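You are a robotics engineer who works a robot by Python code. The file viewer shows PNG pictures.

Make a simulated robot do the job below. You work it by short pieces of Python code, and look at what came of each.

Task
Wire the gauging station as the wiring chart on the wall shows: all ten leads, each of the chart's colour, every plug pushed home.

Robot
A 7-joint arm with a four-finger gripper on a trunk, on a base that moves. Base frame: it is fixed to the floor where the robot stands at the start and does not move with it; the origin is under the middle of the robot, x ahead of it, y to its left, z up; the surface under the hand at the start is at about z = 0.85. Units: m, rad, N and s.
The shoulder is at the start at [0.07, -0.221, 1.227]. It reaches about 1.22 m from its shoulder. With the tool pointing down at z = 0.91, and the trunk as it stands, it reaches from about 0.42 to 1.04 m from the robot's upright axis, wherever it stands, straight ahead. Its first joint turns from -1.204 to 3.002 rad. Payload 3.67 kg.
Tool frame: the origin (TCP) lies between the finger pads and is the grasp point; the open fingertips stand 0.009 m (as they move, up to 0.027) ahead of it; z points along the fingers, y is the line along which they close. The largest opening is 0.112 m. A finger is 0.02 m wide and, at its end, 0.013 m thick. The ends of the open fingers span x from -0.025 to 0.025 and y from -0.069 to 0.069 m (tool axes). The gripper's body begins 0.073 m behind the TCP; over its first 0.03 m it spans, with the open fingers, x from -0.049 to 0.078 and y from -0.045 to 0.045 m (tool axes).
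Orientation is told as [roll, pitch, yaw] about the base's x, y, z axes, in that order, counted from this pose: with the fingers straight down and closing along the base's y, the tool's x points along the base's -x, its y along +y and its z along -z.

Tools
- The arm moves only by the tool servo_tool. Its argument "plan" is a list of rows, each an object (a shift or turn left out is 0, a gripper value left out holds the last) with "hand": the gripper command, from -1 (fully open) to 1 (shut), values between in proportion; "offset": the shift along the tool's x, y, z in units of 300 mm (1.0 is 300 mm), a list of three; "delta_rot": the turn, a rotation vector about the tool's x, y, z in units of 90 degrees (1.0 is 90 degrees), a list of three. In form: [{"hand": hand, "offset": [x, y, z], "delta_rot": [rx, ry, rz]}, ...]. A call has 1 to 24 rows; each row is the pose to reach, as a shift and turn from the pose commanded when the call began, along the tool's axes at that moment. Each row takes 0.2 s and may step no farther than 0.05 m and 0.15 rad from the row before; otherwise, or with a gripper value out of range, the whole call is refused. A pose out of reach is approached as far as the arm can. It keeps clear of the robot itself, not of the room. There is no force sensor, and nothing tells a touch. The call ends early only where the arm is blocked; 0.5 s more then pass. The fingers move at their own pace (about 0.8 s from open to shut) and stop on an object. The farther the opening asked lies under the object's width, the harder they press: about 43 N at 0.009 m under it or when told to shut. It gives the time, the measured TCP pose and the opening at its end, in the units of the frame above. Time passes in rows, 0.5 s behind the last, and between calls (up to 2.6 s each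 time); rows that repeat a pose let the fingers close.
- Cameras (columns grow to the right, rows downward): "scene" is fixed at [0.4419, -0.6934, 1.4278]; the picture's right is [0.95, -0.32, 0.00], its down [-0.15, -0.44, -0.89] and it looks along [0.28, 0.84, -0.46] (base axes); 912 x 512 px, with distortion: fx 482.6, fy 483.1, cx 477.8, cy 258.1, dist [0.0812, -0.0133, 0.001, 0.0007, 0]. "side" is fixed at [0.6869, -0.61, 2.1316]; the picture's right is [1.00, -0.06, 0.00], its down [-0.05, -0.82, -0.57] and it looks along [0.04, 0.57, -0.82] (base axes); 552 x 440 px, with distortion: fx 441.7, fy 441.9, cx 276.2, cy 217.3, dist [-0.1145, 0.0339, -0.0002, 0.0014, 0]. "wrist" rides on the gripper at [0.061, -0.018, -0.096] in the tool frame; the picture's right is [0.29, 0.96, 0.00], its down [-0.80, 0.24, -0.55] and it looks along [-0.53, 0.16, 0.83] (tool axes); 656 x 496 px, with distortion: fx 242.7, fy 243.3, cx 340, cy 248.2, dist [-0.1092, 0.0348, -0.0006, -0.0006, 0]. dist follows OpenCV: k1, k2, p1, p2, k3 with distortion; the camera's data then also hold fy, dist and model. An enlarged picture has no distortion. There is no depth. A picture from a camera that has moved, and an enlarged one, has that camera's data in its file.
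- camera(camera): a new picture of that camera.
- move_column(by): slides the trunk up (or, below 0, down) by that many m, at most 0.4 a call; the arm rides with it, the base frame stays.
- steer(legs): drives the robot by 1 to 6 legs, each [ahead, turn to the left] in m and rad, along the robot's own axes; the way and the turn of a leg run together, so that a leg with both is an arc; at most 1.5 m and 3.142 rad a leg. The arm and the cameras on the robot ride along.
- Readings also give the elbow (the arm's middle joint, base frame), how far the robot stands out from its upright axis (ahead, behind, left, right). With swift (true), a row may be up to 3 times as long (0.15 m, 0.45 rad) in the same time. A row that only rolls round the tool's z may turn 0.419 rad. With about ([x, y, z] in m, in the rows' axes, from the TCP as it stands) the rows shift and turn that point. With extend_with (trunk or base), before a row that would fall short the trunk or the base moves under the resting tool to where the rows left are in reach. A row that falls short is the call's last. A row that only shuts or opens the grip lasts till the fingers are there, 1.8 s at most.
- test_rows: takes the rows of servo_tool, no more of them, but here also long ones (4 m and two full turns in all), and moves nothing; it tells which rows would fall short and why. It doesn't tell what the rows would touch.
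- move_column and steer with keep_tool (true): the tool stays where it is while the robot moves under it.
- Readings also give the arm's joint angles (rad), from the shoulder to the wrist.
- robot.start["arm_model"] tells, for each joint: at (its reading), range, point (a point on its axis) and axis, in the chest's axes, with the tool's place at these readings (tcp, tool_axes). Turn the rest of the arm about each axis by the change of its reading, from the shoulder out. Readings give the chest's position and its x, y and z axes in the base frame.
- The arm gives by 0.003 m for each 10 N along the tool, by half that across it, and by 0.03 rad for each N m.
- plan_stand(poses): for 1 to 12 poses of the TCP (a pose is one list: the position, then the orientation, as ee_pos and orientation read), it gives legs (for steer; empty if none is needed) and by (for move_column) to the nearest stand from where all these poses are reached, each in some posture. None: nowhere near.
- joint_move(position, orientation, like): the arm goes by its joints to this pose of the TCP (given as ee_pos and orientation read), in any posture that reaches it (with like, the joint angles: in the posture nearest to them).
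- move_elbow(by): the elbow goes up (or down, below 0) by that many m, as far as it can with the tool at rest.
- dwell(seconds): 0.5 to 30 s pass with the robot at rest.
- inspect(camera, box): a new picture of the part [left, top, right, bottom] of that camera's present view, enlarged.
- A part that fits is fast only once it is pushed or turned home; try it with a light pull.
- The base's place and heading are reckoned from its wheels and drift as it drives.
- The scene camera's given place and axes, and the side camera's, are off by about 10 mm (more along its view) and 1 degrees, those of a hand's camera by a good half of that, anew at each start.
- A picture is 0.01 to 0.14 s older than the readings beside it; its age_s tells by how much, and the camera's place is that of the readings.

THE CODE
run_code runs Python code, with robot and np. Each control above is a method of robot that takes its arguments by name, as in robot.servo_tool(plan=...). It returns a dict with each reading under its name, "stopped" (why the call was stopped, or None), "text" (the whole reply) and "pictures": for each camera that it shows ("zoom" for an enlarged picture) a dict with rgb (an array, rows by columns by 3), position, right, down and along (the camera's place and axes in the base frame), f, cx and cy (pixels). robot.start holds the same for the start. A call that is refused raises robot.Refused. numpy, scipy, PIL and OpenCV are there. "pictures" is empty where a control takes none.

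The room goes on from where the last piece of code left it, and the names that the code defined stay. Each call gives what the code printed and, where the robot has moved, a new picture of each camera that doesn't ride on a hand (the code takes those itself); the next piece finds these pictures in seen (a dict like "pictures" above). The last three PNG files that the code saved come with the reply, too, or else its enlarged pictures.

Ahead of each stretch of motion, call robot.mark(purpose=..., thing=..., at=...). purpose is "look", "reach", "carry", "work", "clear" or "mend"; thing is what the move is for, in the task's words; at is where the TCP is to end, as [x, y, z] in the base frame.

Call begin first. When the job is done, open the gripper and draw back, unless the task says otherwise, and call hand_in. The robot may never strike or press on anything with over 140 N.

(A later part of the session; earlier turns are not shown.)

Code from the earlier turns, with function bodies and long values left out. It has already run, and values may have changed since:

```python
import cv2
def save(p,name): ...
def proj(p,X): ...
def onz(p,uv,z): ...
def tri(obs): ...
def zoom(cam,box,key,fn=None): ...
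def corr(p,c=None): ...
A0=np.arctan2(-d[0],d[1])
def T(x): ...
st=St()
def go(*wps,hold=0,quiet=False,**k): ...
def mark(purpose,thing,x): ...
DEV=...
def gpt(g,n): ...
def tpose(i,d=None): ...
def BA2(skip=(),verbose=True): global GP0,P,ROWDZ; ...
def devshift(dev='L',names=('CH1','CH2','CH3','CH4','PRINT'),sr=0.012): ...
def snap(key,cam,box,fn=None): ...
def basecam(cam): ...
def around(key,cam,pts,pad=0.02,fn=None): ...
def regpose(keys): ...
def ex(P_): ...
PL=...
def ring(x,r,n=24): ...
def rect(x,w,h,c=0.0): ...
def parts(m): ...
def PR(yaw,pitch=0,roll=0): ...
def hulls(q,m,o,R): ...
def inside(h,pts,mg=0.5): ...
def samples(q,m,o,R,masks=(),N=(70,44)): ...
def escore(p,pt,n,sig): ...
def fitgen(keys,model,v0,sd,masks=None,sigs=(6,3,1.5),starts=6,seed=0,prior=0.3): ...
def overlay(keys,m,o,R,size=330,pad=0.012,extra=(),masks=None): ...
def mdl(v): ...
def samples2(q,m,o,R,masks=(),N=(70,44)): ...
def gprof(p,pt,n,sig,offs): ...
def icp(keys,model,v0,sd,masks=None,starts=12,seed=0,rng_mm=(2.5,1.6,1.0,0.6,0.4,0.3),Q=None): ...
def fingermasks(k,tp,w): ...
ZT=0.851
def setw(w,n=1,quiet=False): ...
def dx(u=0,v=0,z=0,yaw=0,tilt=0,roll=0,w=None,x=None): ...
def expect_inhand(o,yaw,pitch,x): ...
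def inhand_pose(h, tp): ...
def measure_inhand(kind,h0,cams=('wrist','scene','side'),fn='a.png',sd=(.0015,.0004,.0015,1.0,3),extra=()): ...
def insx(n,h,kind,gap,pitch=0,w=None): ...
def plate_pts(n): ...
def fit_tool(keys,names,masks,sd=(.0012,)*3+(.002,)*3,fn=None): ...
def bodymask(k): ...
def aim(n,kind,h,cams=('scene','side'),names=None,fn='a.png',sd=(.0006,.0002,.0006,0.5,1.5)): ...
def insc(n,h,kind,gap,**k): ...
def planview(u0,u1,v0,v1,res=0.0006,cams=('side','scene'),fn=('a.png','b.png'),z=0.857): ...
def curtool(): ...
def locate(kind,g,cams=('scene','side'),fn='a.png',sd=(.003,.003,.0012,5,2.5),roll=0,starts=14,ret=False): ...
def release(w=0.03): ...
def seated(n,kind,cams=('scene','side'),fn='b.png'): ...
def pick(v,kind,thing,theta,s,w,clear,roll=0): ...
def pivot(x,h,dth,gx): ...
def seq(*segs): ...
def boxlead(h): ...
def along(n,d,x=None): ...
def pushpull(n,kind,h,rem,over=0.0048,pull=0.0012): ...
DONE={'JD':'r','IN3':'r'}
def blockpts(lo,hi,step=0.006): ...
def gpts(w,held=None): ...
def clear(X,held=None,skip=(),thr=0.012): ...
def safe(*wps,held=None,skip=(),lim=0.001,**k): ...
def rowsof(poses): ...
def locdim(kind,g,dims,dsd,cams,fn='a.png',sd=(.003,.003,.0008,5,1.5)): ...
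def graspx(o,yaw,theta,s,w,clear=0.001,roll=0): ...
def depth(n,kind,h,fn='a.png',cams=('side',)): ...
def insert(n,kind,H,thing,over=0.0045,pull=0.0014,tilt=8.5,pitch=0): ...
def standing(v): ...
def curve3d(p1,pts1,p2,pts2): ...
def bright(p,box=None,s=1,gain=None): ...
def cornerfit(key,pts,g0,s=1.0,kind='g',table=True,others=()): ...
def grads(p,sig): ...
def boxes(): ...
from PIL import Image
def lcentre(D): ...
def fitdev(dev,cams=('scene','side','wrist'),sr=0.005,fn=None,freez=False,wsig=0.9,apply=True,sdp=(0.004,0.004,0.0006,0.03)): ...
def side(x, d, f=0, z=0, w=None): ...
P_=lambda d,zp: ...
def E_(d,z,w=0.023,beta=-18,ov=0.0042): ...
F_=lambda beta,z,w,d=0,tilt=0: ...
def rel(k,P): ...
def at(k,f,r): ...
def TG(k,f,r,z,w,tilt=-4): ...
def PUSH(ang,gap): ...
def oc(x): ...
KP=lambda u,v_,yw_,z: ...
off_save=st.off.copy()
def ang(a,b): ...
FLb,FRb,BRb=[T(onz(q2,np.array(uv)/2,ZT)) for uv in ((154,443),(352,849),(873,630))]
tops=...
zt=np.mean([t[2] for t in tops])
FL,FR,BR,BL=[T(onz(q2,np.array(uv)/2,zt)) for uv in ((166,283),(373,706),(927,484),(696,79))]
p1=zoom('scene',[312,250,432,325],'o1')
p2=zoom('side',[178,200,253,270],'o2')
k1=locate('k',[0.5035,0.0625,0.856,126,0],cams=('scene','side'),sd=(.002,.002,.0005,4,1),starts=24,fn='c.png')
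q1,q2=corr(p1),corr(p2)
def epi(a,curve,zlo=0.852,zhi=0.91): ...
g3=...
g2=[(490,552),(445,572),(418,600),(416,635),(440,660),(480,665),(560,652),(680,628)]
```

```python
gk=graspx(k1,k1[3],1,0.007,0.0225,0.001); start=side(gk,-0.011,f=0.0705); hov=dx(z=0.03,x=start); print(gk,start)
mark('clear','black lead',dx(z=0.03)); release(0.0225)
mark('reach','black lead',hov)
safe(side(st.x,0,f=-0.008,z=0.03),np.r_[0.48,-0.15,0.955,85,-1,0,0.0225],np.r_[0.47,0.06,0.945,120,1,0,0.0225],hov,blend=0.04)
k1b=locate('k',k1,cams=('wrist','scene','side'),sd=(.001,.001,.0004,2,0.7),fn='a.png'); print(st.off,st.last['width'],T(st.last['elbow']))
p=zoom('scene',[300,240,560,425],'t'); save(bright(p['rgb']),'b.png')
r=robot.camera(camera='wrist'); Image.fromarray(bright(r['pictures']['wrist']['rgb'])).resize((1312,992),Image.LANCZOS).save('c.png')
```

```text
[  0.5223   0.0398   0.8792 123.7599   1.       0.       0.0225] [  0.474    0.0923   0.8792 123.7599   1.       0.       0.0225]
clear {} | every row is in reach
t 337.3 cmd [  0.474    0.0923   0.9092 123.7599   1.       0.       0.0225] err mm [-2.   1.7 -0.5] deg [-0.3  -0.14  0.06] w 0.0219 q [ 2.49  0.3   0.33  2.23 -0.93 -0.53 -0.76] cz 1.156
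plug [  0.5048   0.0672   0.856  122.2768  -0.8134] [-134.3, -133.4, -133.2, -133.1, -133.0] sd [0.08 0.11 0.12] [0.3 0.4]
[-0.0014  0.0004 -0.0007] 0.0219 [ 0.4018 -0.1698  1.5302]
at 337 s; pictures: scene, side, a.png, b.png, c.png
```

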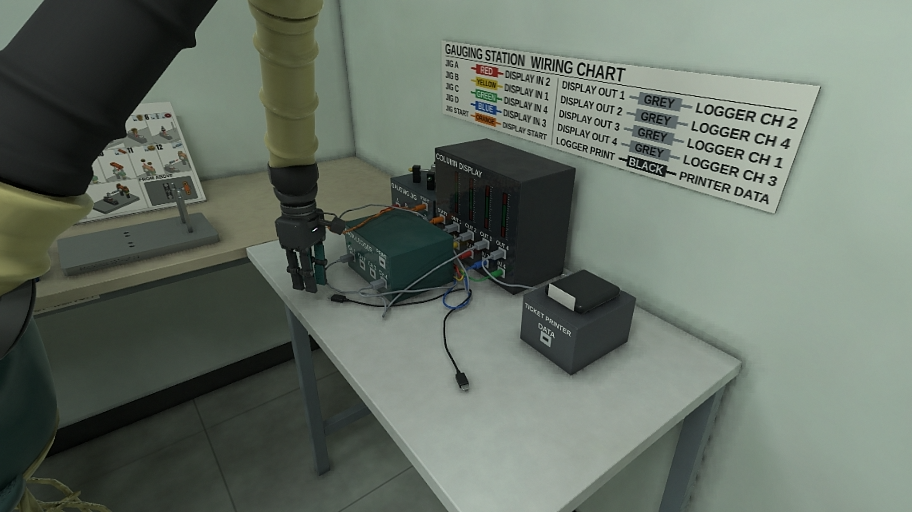

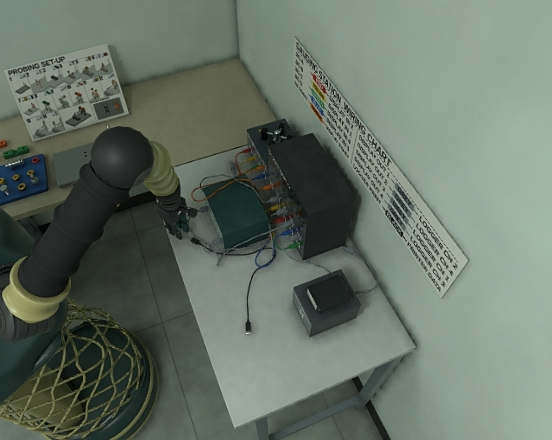

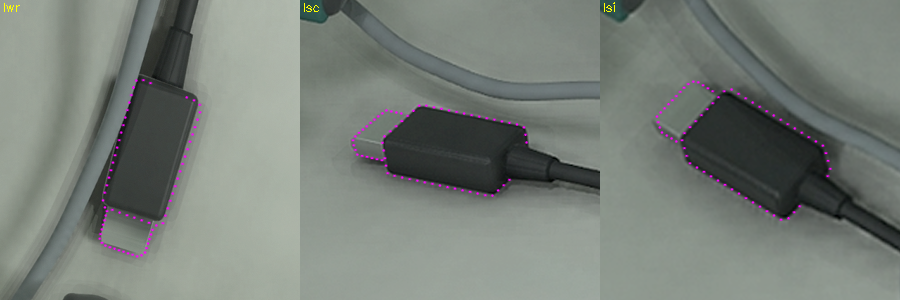

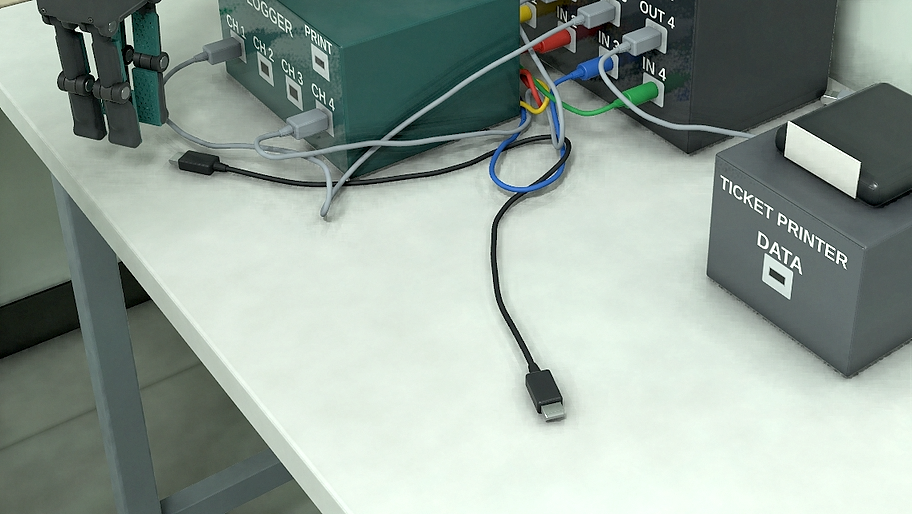

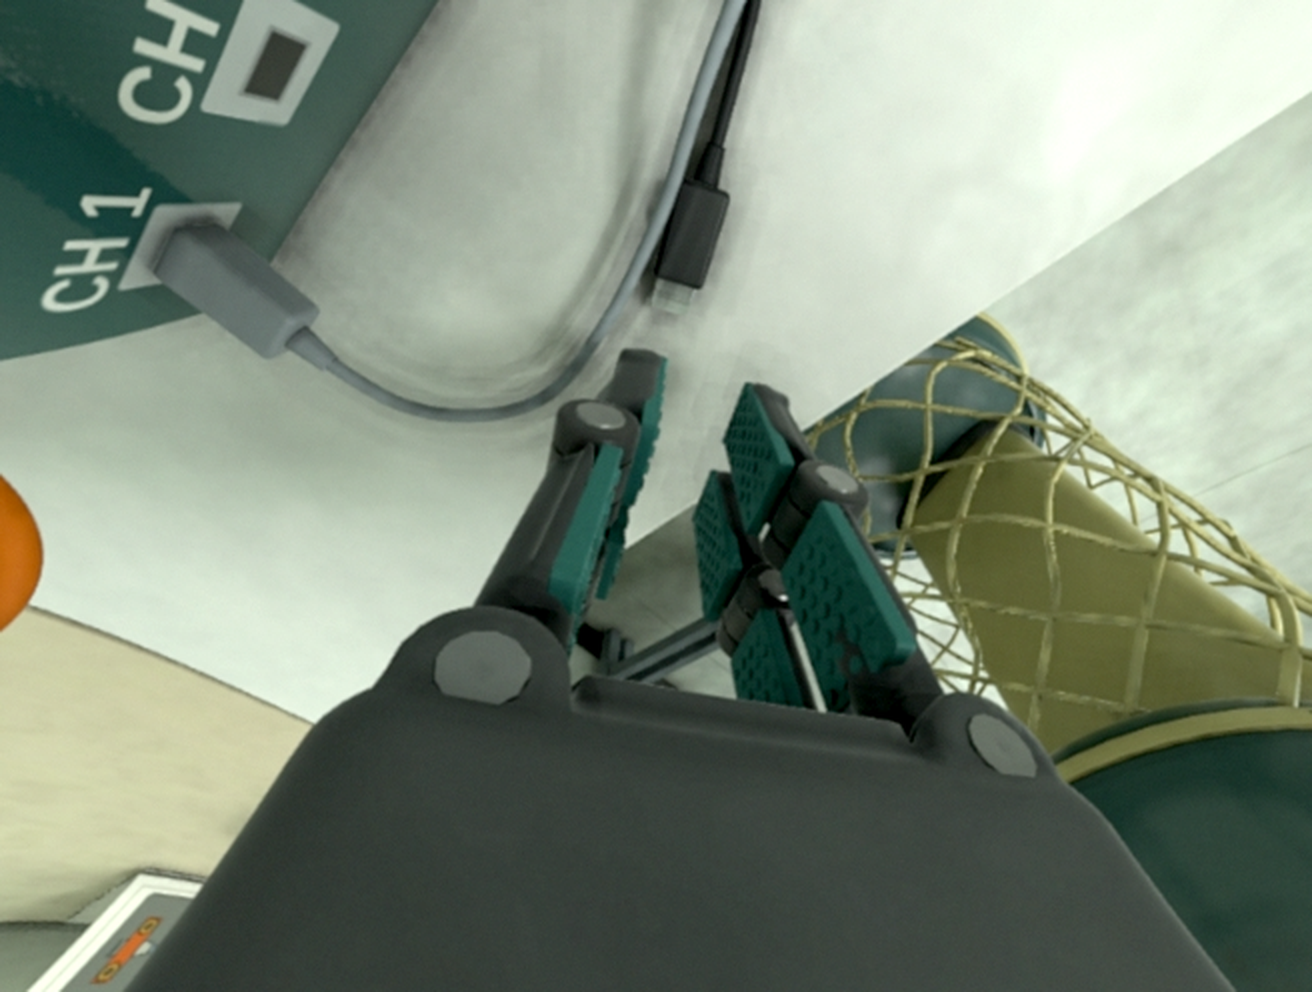

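```python
k1c=locate('k',k1b,cams=('wrist',),sd=(.001,.001,.0002,2,0.3),fn='a.png')
for th in (1,-2,-4,-6):
    gk=graspx(k1c,k1c[3],th,0.008,0.0225,0.001); print(th,gk,clear([side(gk,0,f=0.07),gk],thr=0.02))
```

```text
plug [  0.5055   0.0669   0.856  121.8787  -0.8117] [-42.6, -41.3, -41.3, -41.2, -40.9] sd [0.11 0.12 0.2 ] [0.3 0.3]
1 [  0.5232   0.0385   0.8792 121.8787   1.       0.       0.0225] {'cam/L': (0.8, 1), 'body/L': (15.5, 1), 'fing/CH4': (15.0, 1)}
-2 [  0.5225   0.0396   0.8797 121.8787  -2.       0.       0.0225] {'cam/L': (5.2, 1), 'body/L': (18.4, 1), 'fing/CH4': (17.2, 1)}
-4 [  0.522    0.0404   0.8805 121.8787  -4.       0.       0.0225] {'cam/L': (8.8, 1), 'fing/CH4': (18.8, 1)}
-6 [  0.5215   0.0412   0.8813 121.8787  -6.       0.       0.0225] {'cam/L': (12.2, 1)}
at 337 s; pictures: a.png
```

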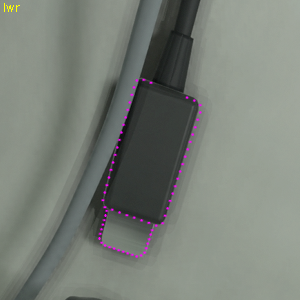

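```python
k1c[4]=0
gk=graspx(k1c,k1c[3],-4,0.008,0.0225,0.0008); h0=expect_inhand(k1c[:3],k1c[3],0,gk); gc=oc(gk)
wps=[side(gc,-0.011,f=0.072,z=0.003),side(gc,0.0003,f=0.071,z=0.0006),side(gc,0.0003,f=0.055,z=0.0005),gc]
mark('reach','black lead',gc); go(*wps,v=0.012,blend=0.003,ramp=1.5)
p=zoom('scene',[305,255,405,325],'t'); save(bright(p['rgb']),'b.png')
r=robot.camera(camera='wrist'); Image.fromarray(bright(r['pictures']['wrist']['rgb'])).resize((1312,992),Image.LANCZOS).save('c.png')
kk=locate('k',k1c,cams=('wrist',),sd=(.002,.002,.0003,4,0.5),fn='a.png'); print(kk-k1c)
```

```text
t 339.9 cmd [  0.5234   0.04     0.881  121.8787  -4.       0.       0.0225] err mm [-2.4  1.2  0.9] deg [ 0.27  0.28 -0.06] w 0.0219 q [ 2.46  0.3   0.2   2.18 -1.   -0.51 -0.78] cz 1.1555
plug [  0.5055   0.0673   0.856  122.2727   0.0024] [-25.7, -25.7, -25.7, -25.7, -25.7] sd [0.22 0.2  0.29] [0.9 0.5]
[-0.0001  0.0004 -0.      0.394   0.0024]
at 340 s; pictures: scene, side, b.png, c.png, a.png
```

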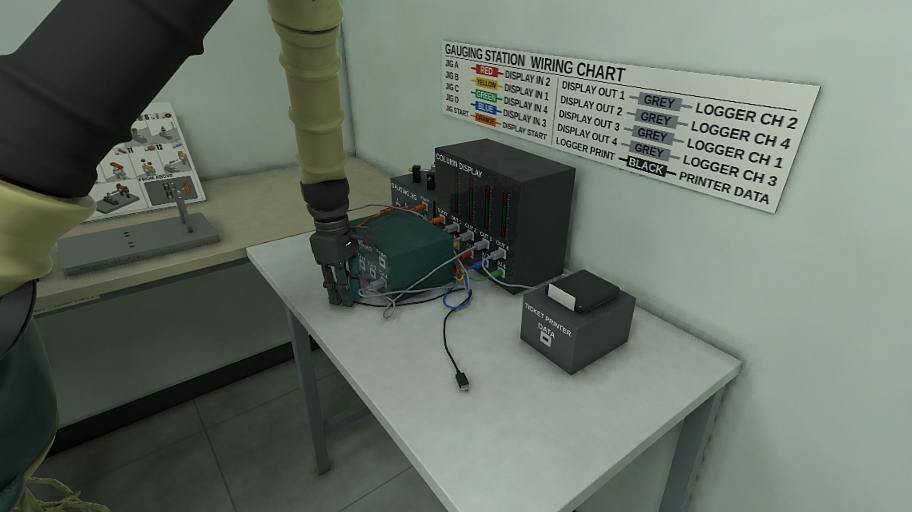

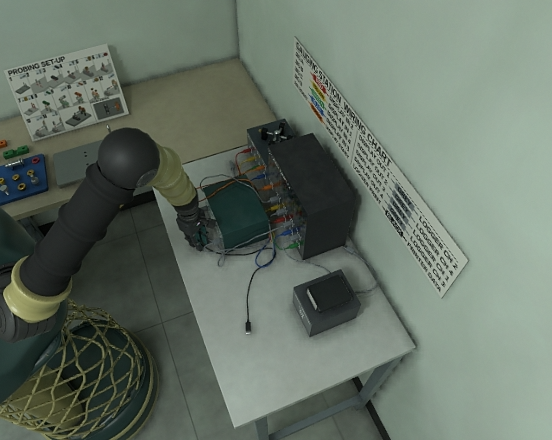

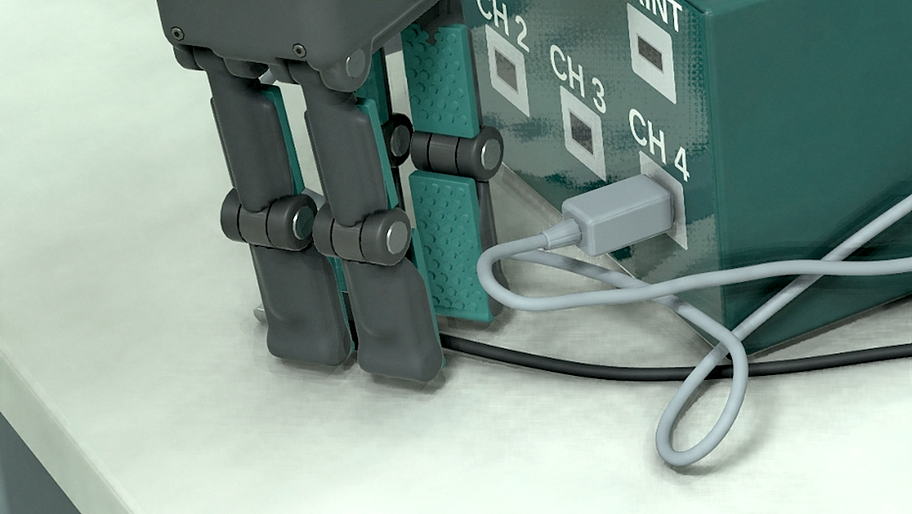

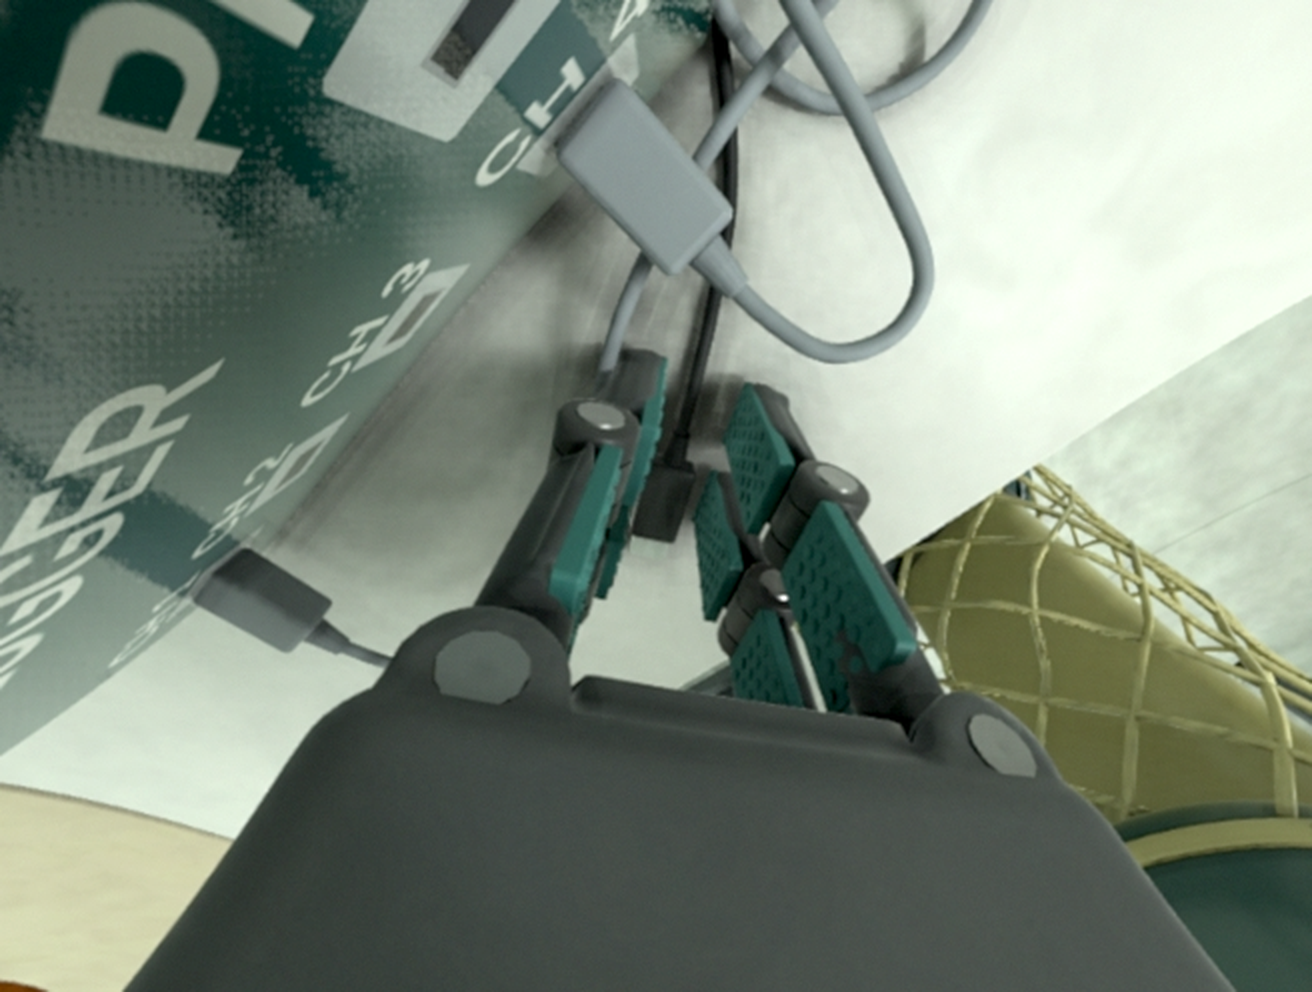

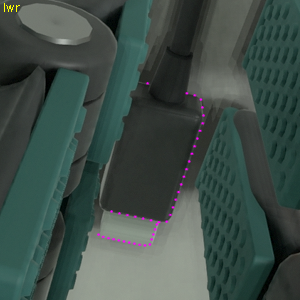

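```python
setw(0.0045,quiet=True); print(st.last['width']); w=st.x[6]
h0=expect_inhand(kk[:3],kk[3],0,np.r_[T(curtool()[0]),st.x[3:]]); print(h0)
st.off=np.array([-0.001,0.0006,0.0003]); st.doff=np.zeros(3); pre=insc('PRINT',h0,'k',0.008); print(pre)
wps=[np.r_[0.492,0.022,0.889,125,-4,0,w],np.r_[0.472,-0.04,0.892,126,-4,0,w],np.r_[0.474,-0.11,0.893,126,-4,0,w],np.r_[0.487,-0.155,0.9,124,-4,0,w]]
mark('carry','black lead to LOGGER PRINT',pre); safe(*wps,held=('k',h0),v=0.035)
p=zoom('scene',[320,230,540,400],'t'); save(bright(p['rgb']),'b.png')
r=robot.camera(camera='wrist'); Image.fromarray(bright(r['pictures']['wrist']['rgb'])).resize((1312,992),Image.LANCZOS).save('c.png')
p=zoom('side',[170,205,330,340],'t'); save(cv2.resize(bright(p['rgb']),None,fx=2,fy=2,interpolation=cv2.INTER_CUBIC),'a.png')
```

```text
0.0166
[-0.0334  0.      0.0229  0.     -4.    ]
[ 0.5443  0.0011  0.9658  0.0245 -4.      0.      0.0045]
clear {'cam/L': (9.9, 0)} | every row is in reach
t 342.7 cmd [  0.487   -0.155    0.9    124.      -4.       0.       0.0045] err mm [-2.4 -1.   1.8] deg [-0.14  0.39  0.  ] w 0.016 q [ 2.71  0.49 -0.18  2.39 -1.19 -0.44 -0.97] cz 1.1553
at 343 s; pictures: scene, side, b.png, c.png, a.png
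```

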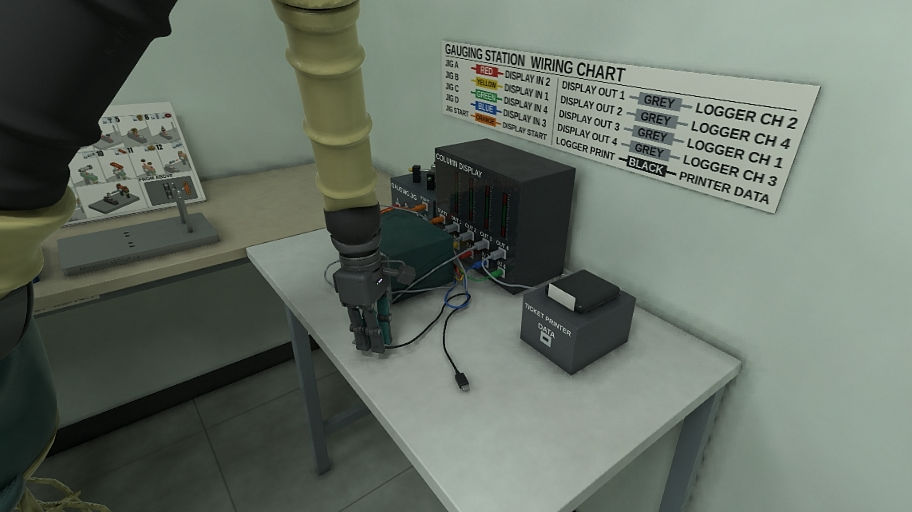

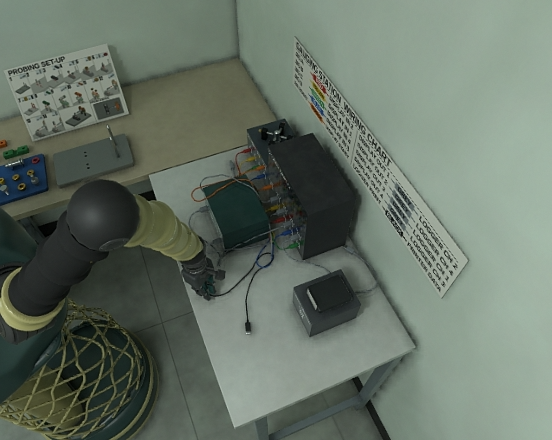

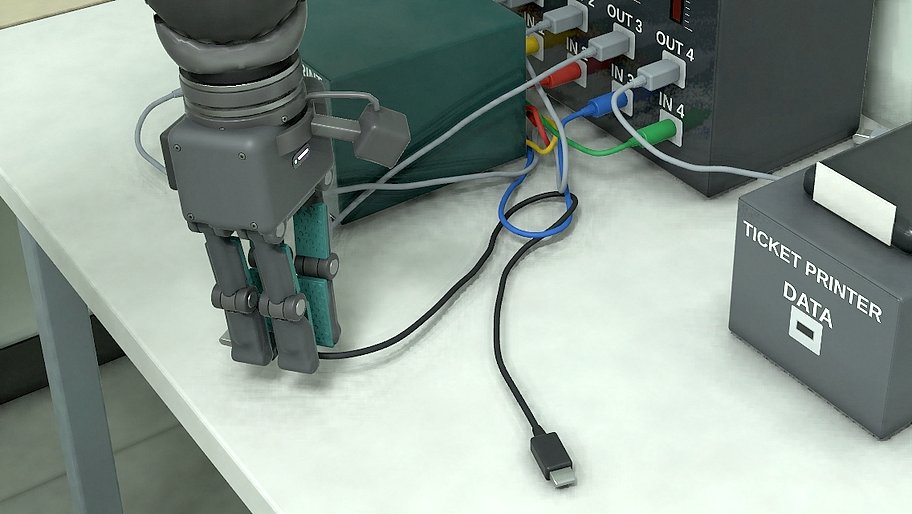

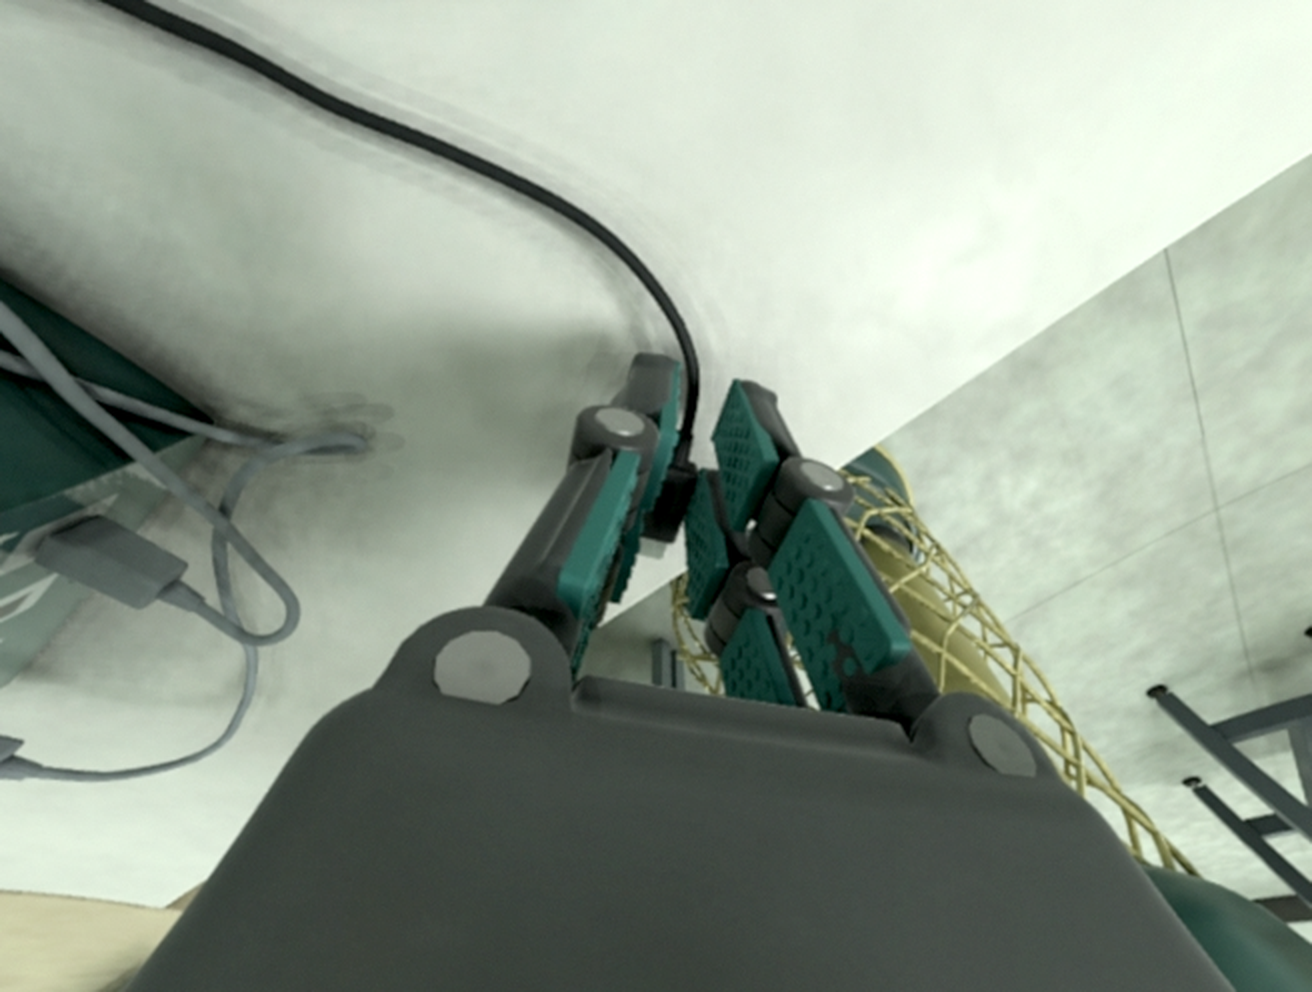

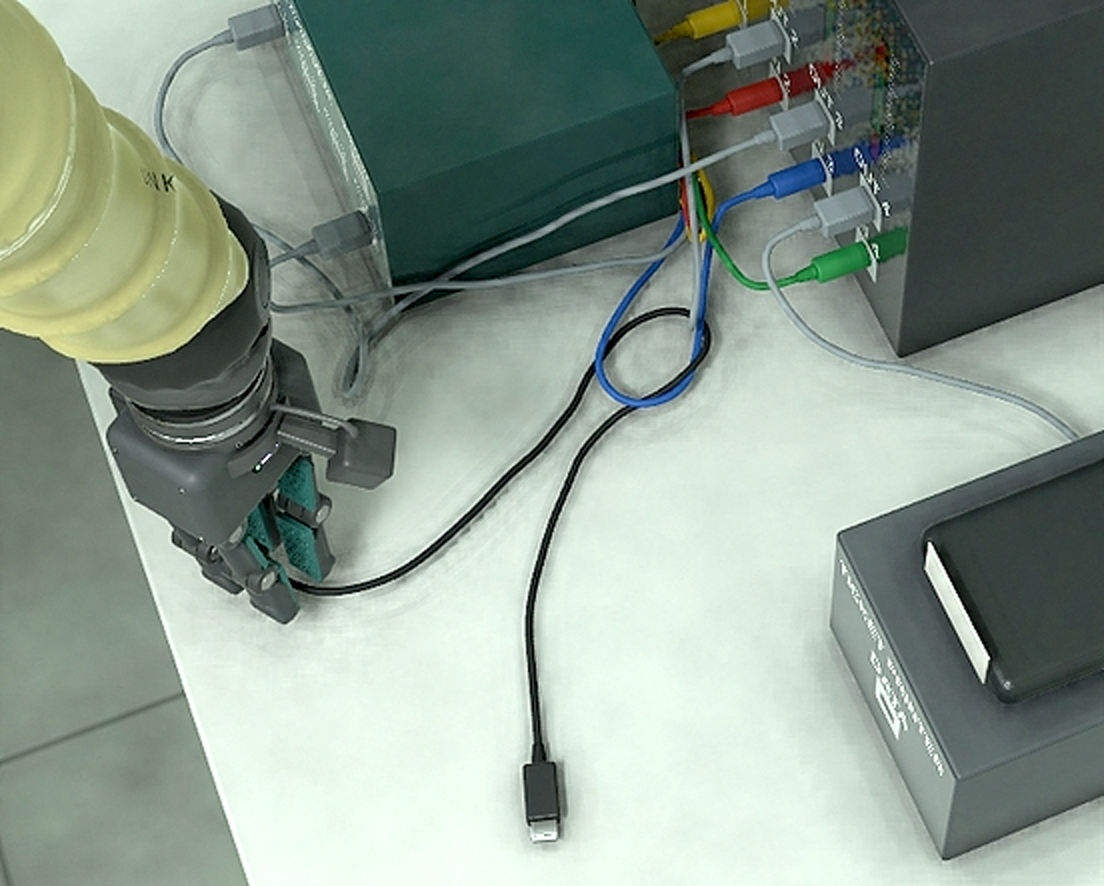

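```python
PL['k']['w']=0.008
wps=[np.r_[0.51,-0.135,0.96,98,-4,0,w],np.r_[0.535,-0.06,0.978,42,-4,0,w],np.r_[0.54,-0.01,0.97,6,-4,0,w],pre]
safe(*wps,held=('k',h0),v=0.035)
p=zoom('scene',[320,215,540,400],'t'); save(bright(p['rgb']),'b.png')
r=robot.camera(camera='wrist'); Image.fromarray(bright(r['pictures']['wrist']['rgb'])).resize((1312,992),Image.LANCZOS).save('c.png')
H=aim('PRINT','k',h0,sd=(.0015,.0003,.0015,0.7,2)); print(st.off,st.doff)
```

```text
clear {'plug/L': (7.0, 18)} | every row is in reach
t 347.1 cmd [ 0.5443  0.0011  0.9658  0.0245 -4.      0.      0.0045] err mm [-0.8  1.1  0.8] deg [-0.1  -0.3   0.11] w 0.016 q [ 2.64  0.09 -0.07  2.13 -0.04 -0.56  0.38] cz 1.156
tool fit: true-cmd mm [-1.1  1.6  0.3] deg [-0.07 -0.19  0.1 ] inliers 27 / 38
in hand [-32.5  -0.   22.9] [-0.2 -3.3] was [-33.4   0.   22.9] [ 0. -4.] [-44.1, -44.1, -44.0] | tip-socket mm (in,left,up) [-9.1  0.9 -0.1] axis deg (left,up) [-0.2 -0.9]
[-0.0011  0.0016  0.0003] [-0.0688 -0.1875  0.1029]
at 347 s; pictures: scene, side, b.png, c.png, a.png
```

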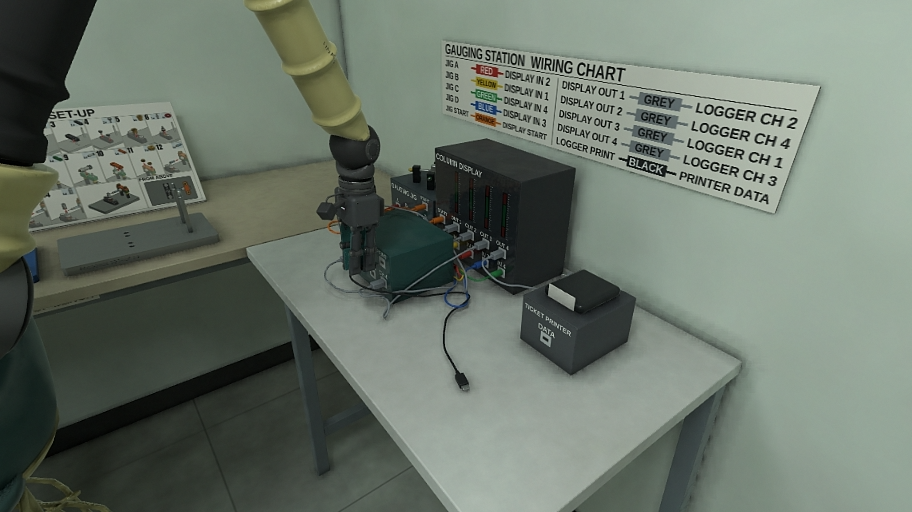

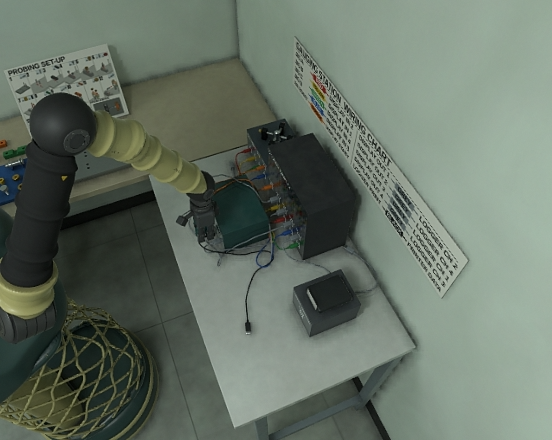

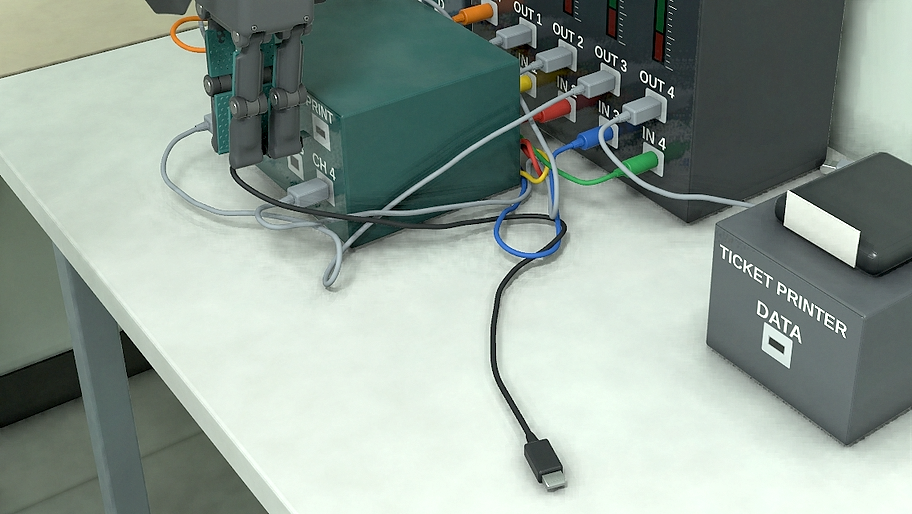

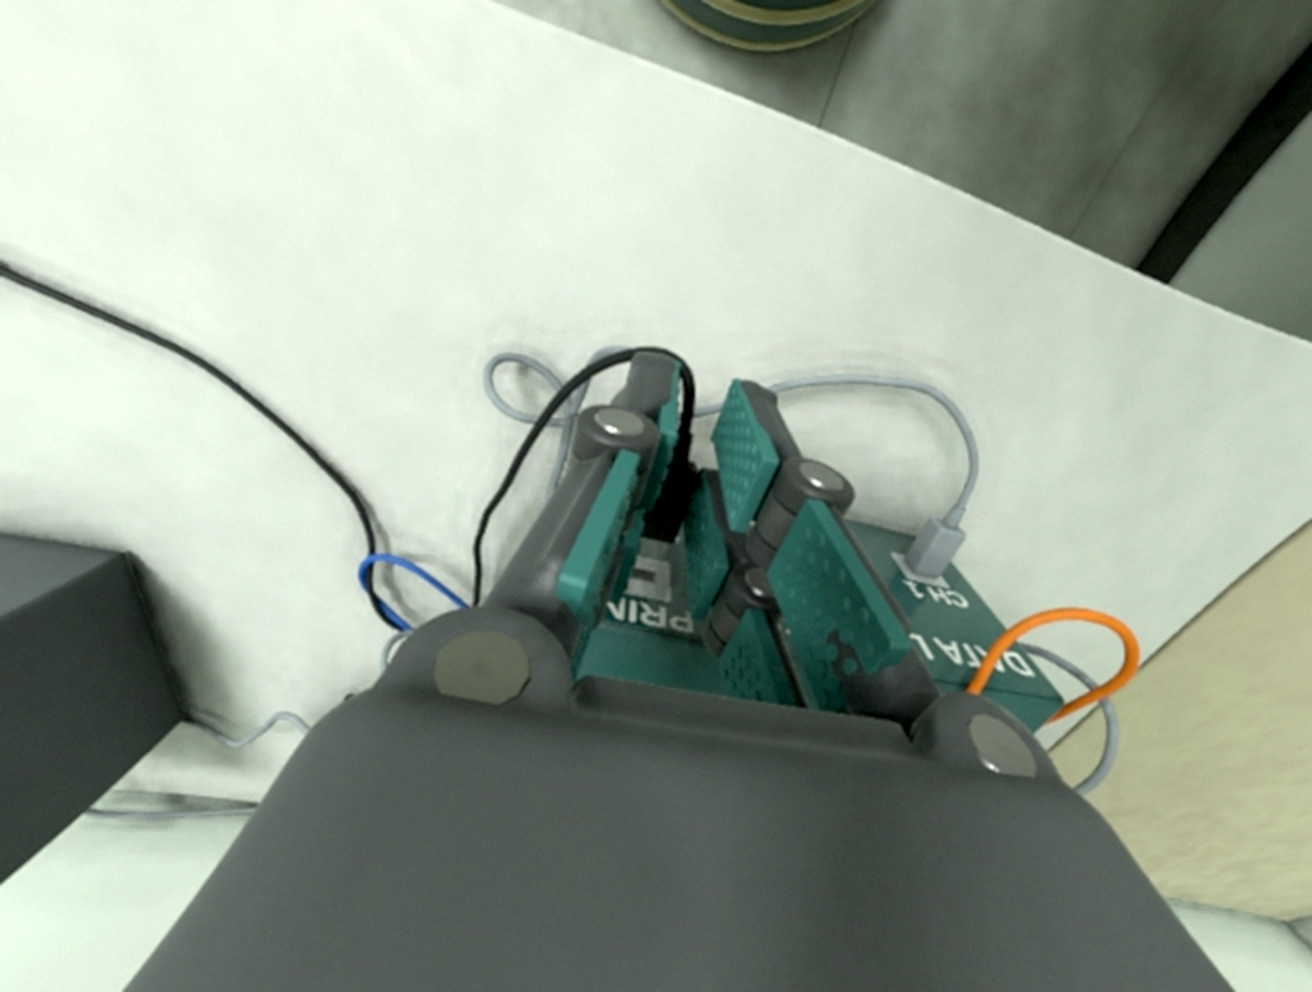

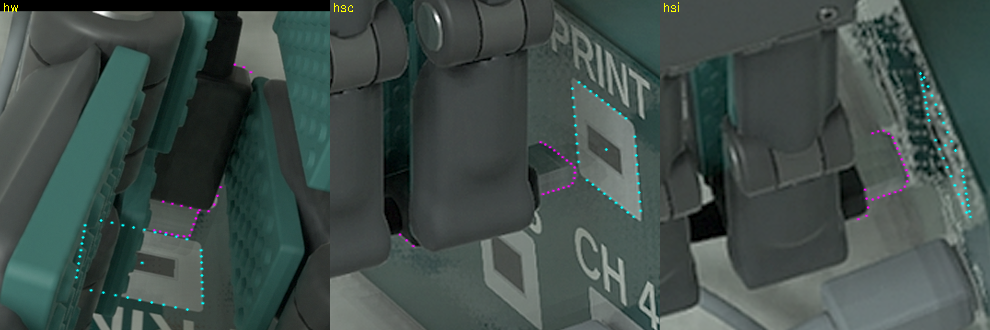

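```python
H=insert('PRINT','k',H,'black lead in LOGGER PRINT',over=0.0042,pitch=0.4)
im=seated('PRINT','k')
r=robot.camera(camera='wrist'); Image.fromarray(bright(r['pictures']['wrist']['rgb'])).resize((1312,992),Image.LANCZOS).save('c.png')
p=zoom('scene',[320,215,540,400],'t'); save(bright(p['rgb']),'a.png')
```

```text
t 348.5 cmd [ 0.5664  0.      0.965   0.2629 -2.6732 -0.1029  0.0045] err mm [-6.3 -0.   1.4] deg [ 0.15 -0.76 -0.24] w 0.016 q [ 2.62  0.1  -0.07  2.1  -0.08 -0.57  0.39] cz 1.1557
tool fit: true-cmd mm [-6.3  1.   1.6] deg [ 0.16 -0.75 -0.24] inliers 38 / 49
body front - socket mm (in,left,up) [-1.31 -0.55  0.92]
push deflection mm 5.3
tool fit: true-cmd mm [-0.   1.   1.4] deg [ 0.11 -0.06 -0.17] inliers 37 / 49
body front - socket mm (in,left,up) [-1.36 -0.55  1.05]
PRINT holds
PRINT seated mm [-0.98  0.06  0.07] [-0.3 -0.3] [-9.5, -9.5] sd 0.23
at 349 s; pictures: scene, side, b.png, c.png, a.png
```

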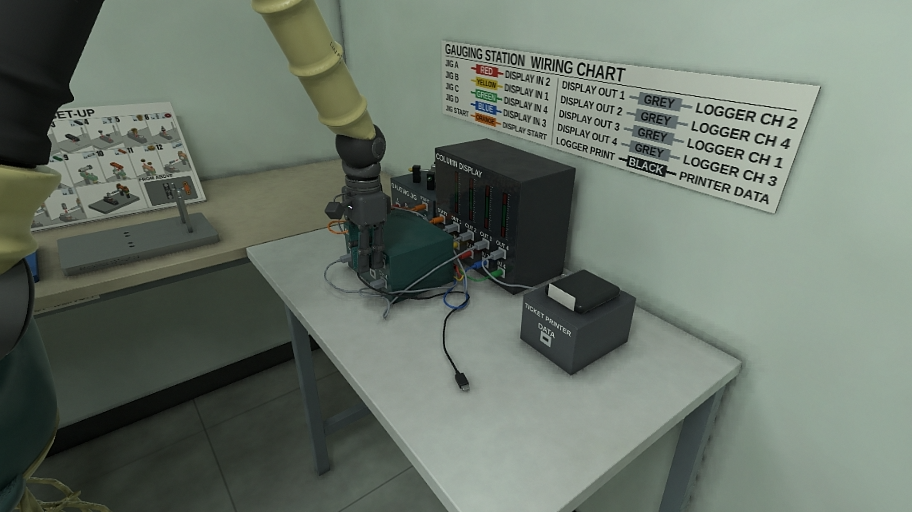

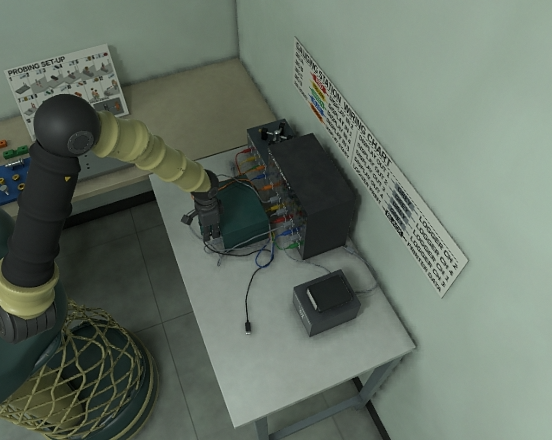

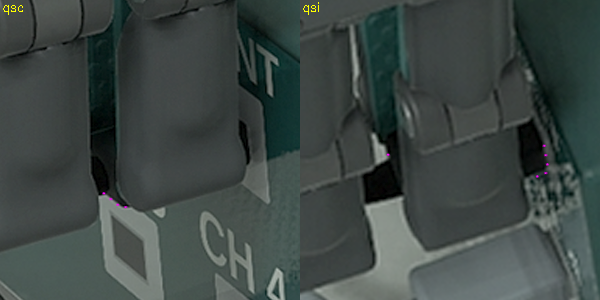

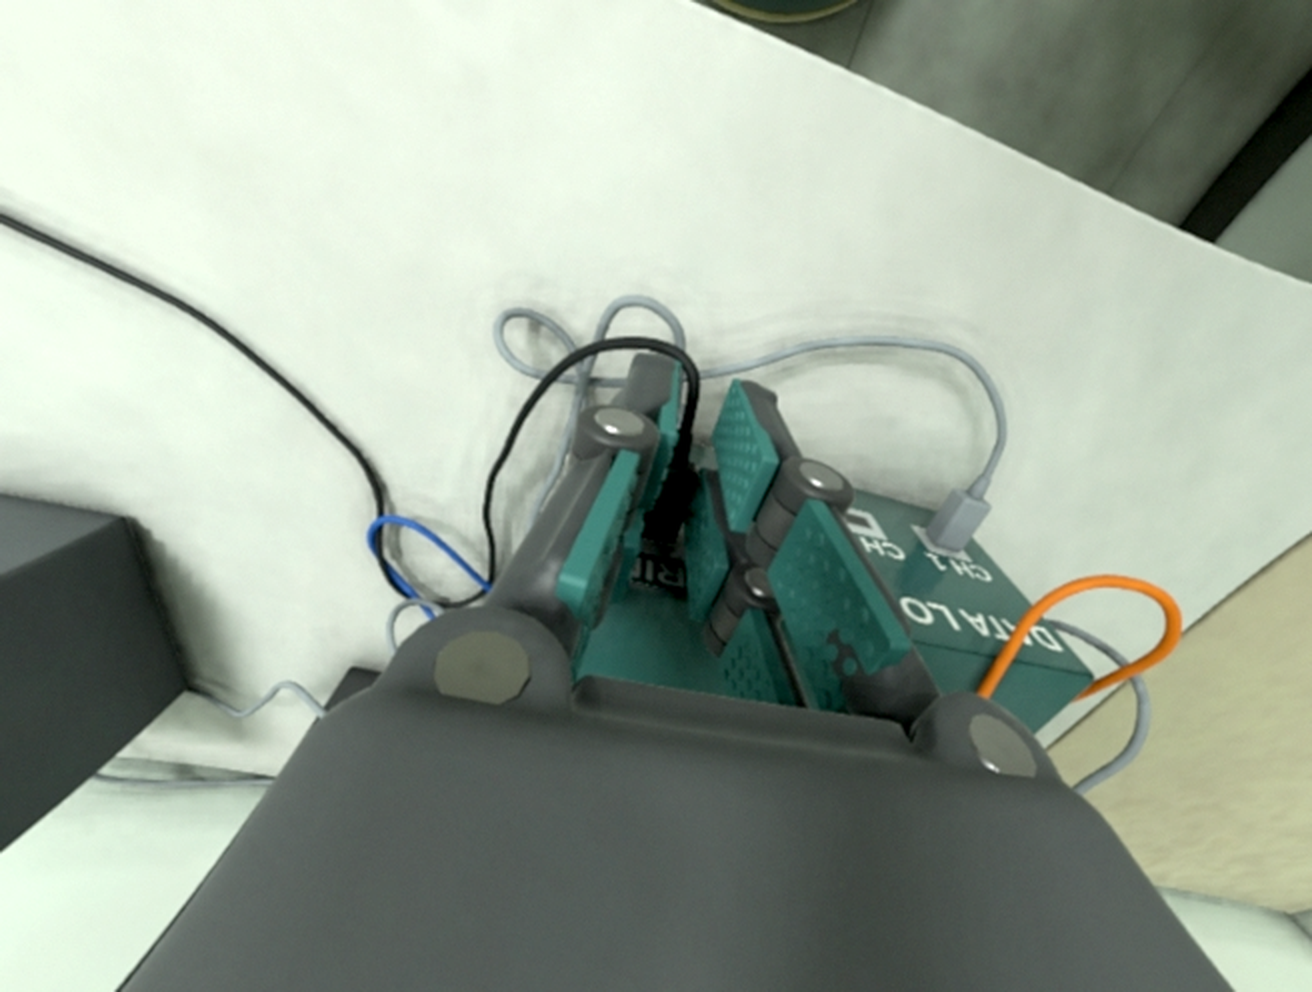

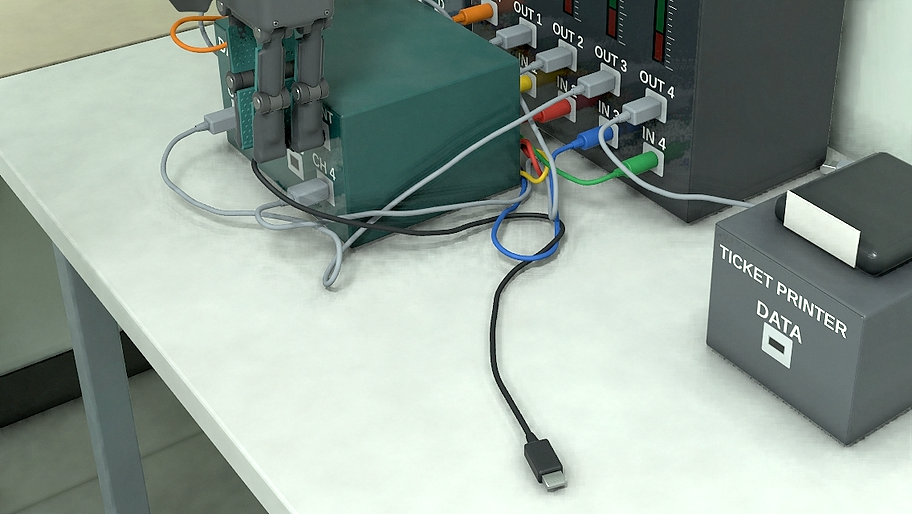

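```python
mark('clear','black lead',dx(z=0.035)); release(0.028); go(dx(z=0.035,u=-0.004),v=0.025,ramp=1.2)
im=seated('PRINT','k',fn='a.png'); D=fitdev('L',sr=0.005,apply=False)
p=zoom('scene',[335,225,425,300],'t'); save(bright(p['rgb']),'b.png')
pc=corr(basecam('scene')); print(T(onz(pc,(464,386),0.856)),T(onz(pc,(459,374),0.856)))
```

```text
t 350.9 cmd [ 0.5557  0.      1.      0.2629 -2.6732 -0.1029  0.028 ] err mm [-1.4  0.2 -0.5] deg [ 0.2   0.04 -0.18] w 0.0278 q [ 2.69  0.09 -0.07  2.12 -0.08 -0.61  0.39] cz 1.1563
PRINT seated mm [-0.95 -0.03 -0.06] [-1.  -0.8] [-64.7, -64.7] sd 0.14
L [('scene', 'CH4'), ('scene', 'CH3'), ('scene', 'CH2')]
 o [0.5923 0.0017 0.8929] yaw 0.01 shift mm [-0.04 -0.05 -0.02] sd [0.52 0.94 0.57] 0.22 deg wrist off [0. 0. 0.] rms 0.19
 logger from start mm [-41.6   3.3]
[ 0.5629 -0.3158  0.856 ] [ 0.5736 -0.2877  0.856 ]
at 351 s; pictures: scene, side, a.png, b.png
```

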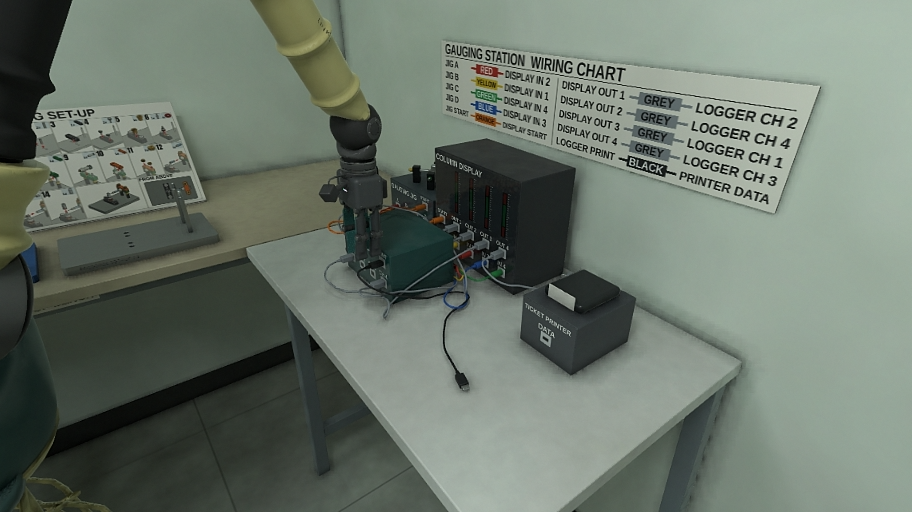

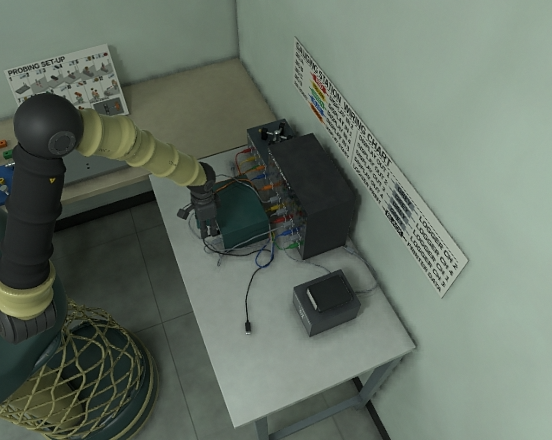

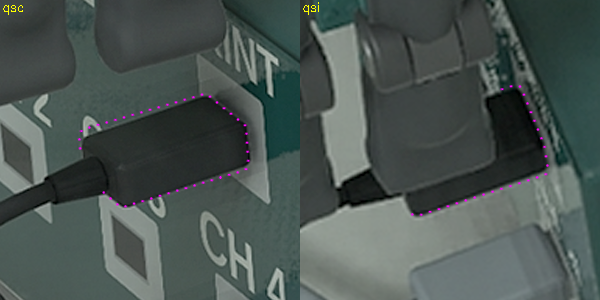

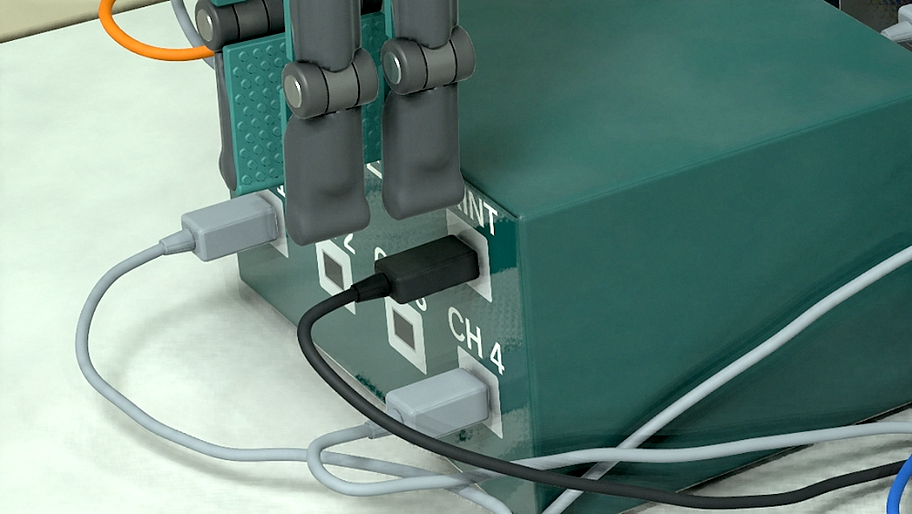

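```python
k2=locate('k',[0.563,-0.3155,0.856,-112,0],cams=('scene','side'),sd=(.003,.003,.0005,5,1),starts=24,fn='c.png'); k2[2]=0.856; k2[4]=0
g=graspx(k2,k2[3],2,0.008,0.032,0.0008); hov=dx(z=0.028,x=g); print(hov)
mark('reach','black lead',hov)
safe(np.r_[0.535,-0.04,1.005,-15,-1,0,0.03],np.r_[0.56,-0.24,0.96,-95,2,0,0.032],hov,skip=('PRINT',),blend=0.04)
k2=locate('k',k2,cams=('wrist',),sd=(.002,.002,.0003,3,0.5),fn='a.png'); print(st.off,T(st.last['elbow']))
ims=[seated(n,DONE[n],fn=None) for n in ('PRINT','CH4')]; save(bright(np.vstack(ims)),'b.png')
```

```text
plug [   0.5629   -0.3157    0.8561 -109.1448   -0.1704] [-84.1, -84.0, -83.9, -83.5, -83.4] sd [0.14 0.21 0.26] [0.3 0.6]
[   0.574    -0.2837    0.9075 -109.1448    2.        0.        0.032 ]
clear {} | every row is in reach
t 354.7 cmd [   0.574    -0.2837    0.9075 -109.1448    2.        0.        0.032 ] err mm [-0.7  0.2  0.5] deg [-0.02 -0.11 -0.23] w 0.0311 q [ 2.49  0.16 -0.64  2.14  0.56 -0.45  1.22] cz 1.1564
plug [   0.5648   -0.3163    0.856  -104.6197    0.0046] [-33.2, -30.7, -30.7, -30.5, -30.5] sd [0.13 0.25 0.29] [0.5 0.5]
[-0.0006  0.0003 -0.0001] [ 0.3844 -0.1287  1.548 ]
PRINT seated mm [-0.7  -0.05 -0.11] [-0.4 -0.7] [-43.7, -43.7] sd 0.19
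CH4 seated mm [-0.93  0.09  0.11] [ 0.1 -0.1] [-44.0, -44.0] sd 0.19
at 355 s; pictures: scene, side, c.png, a.png, b.png
```

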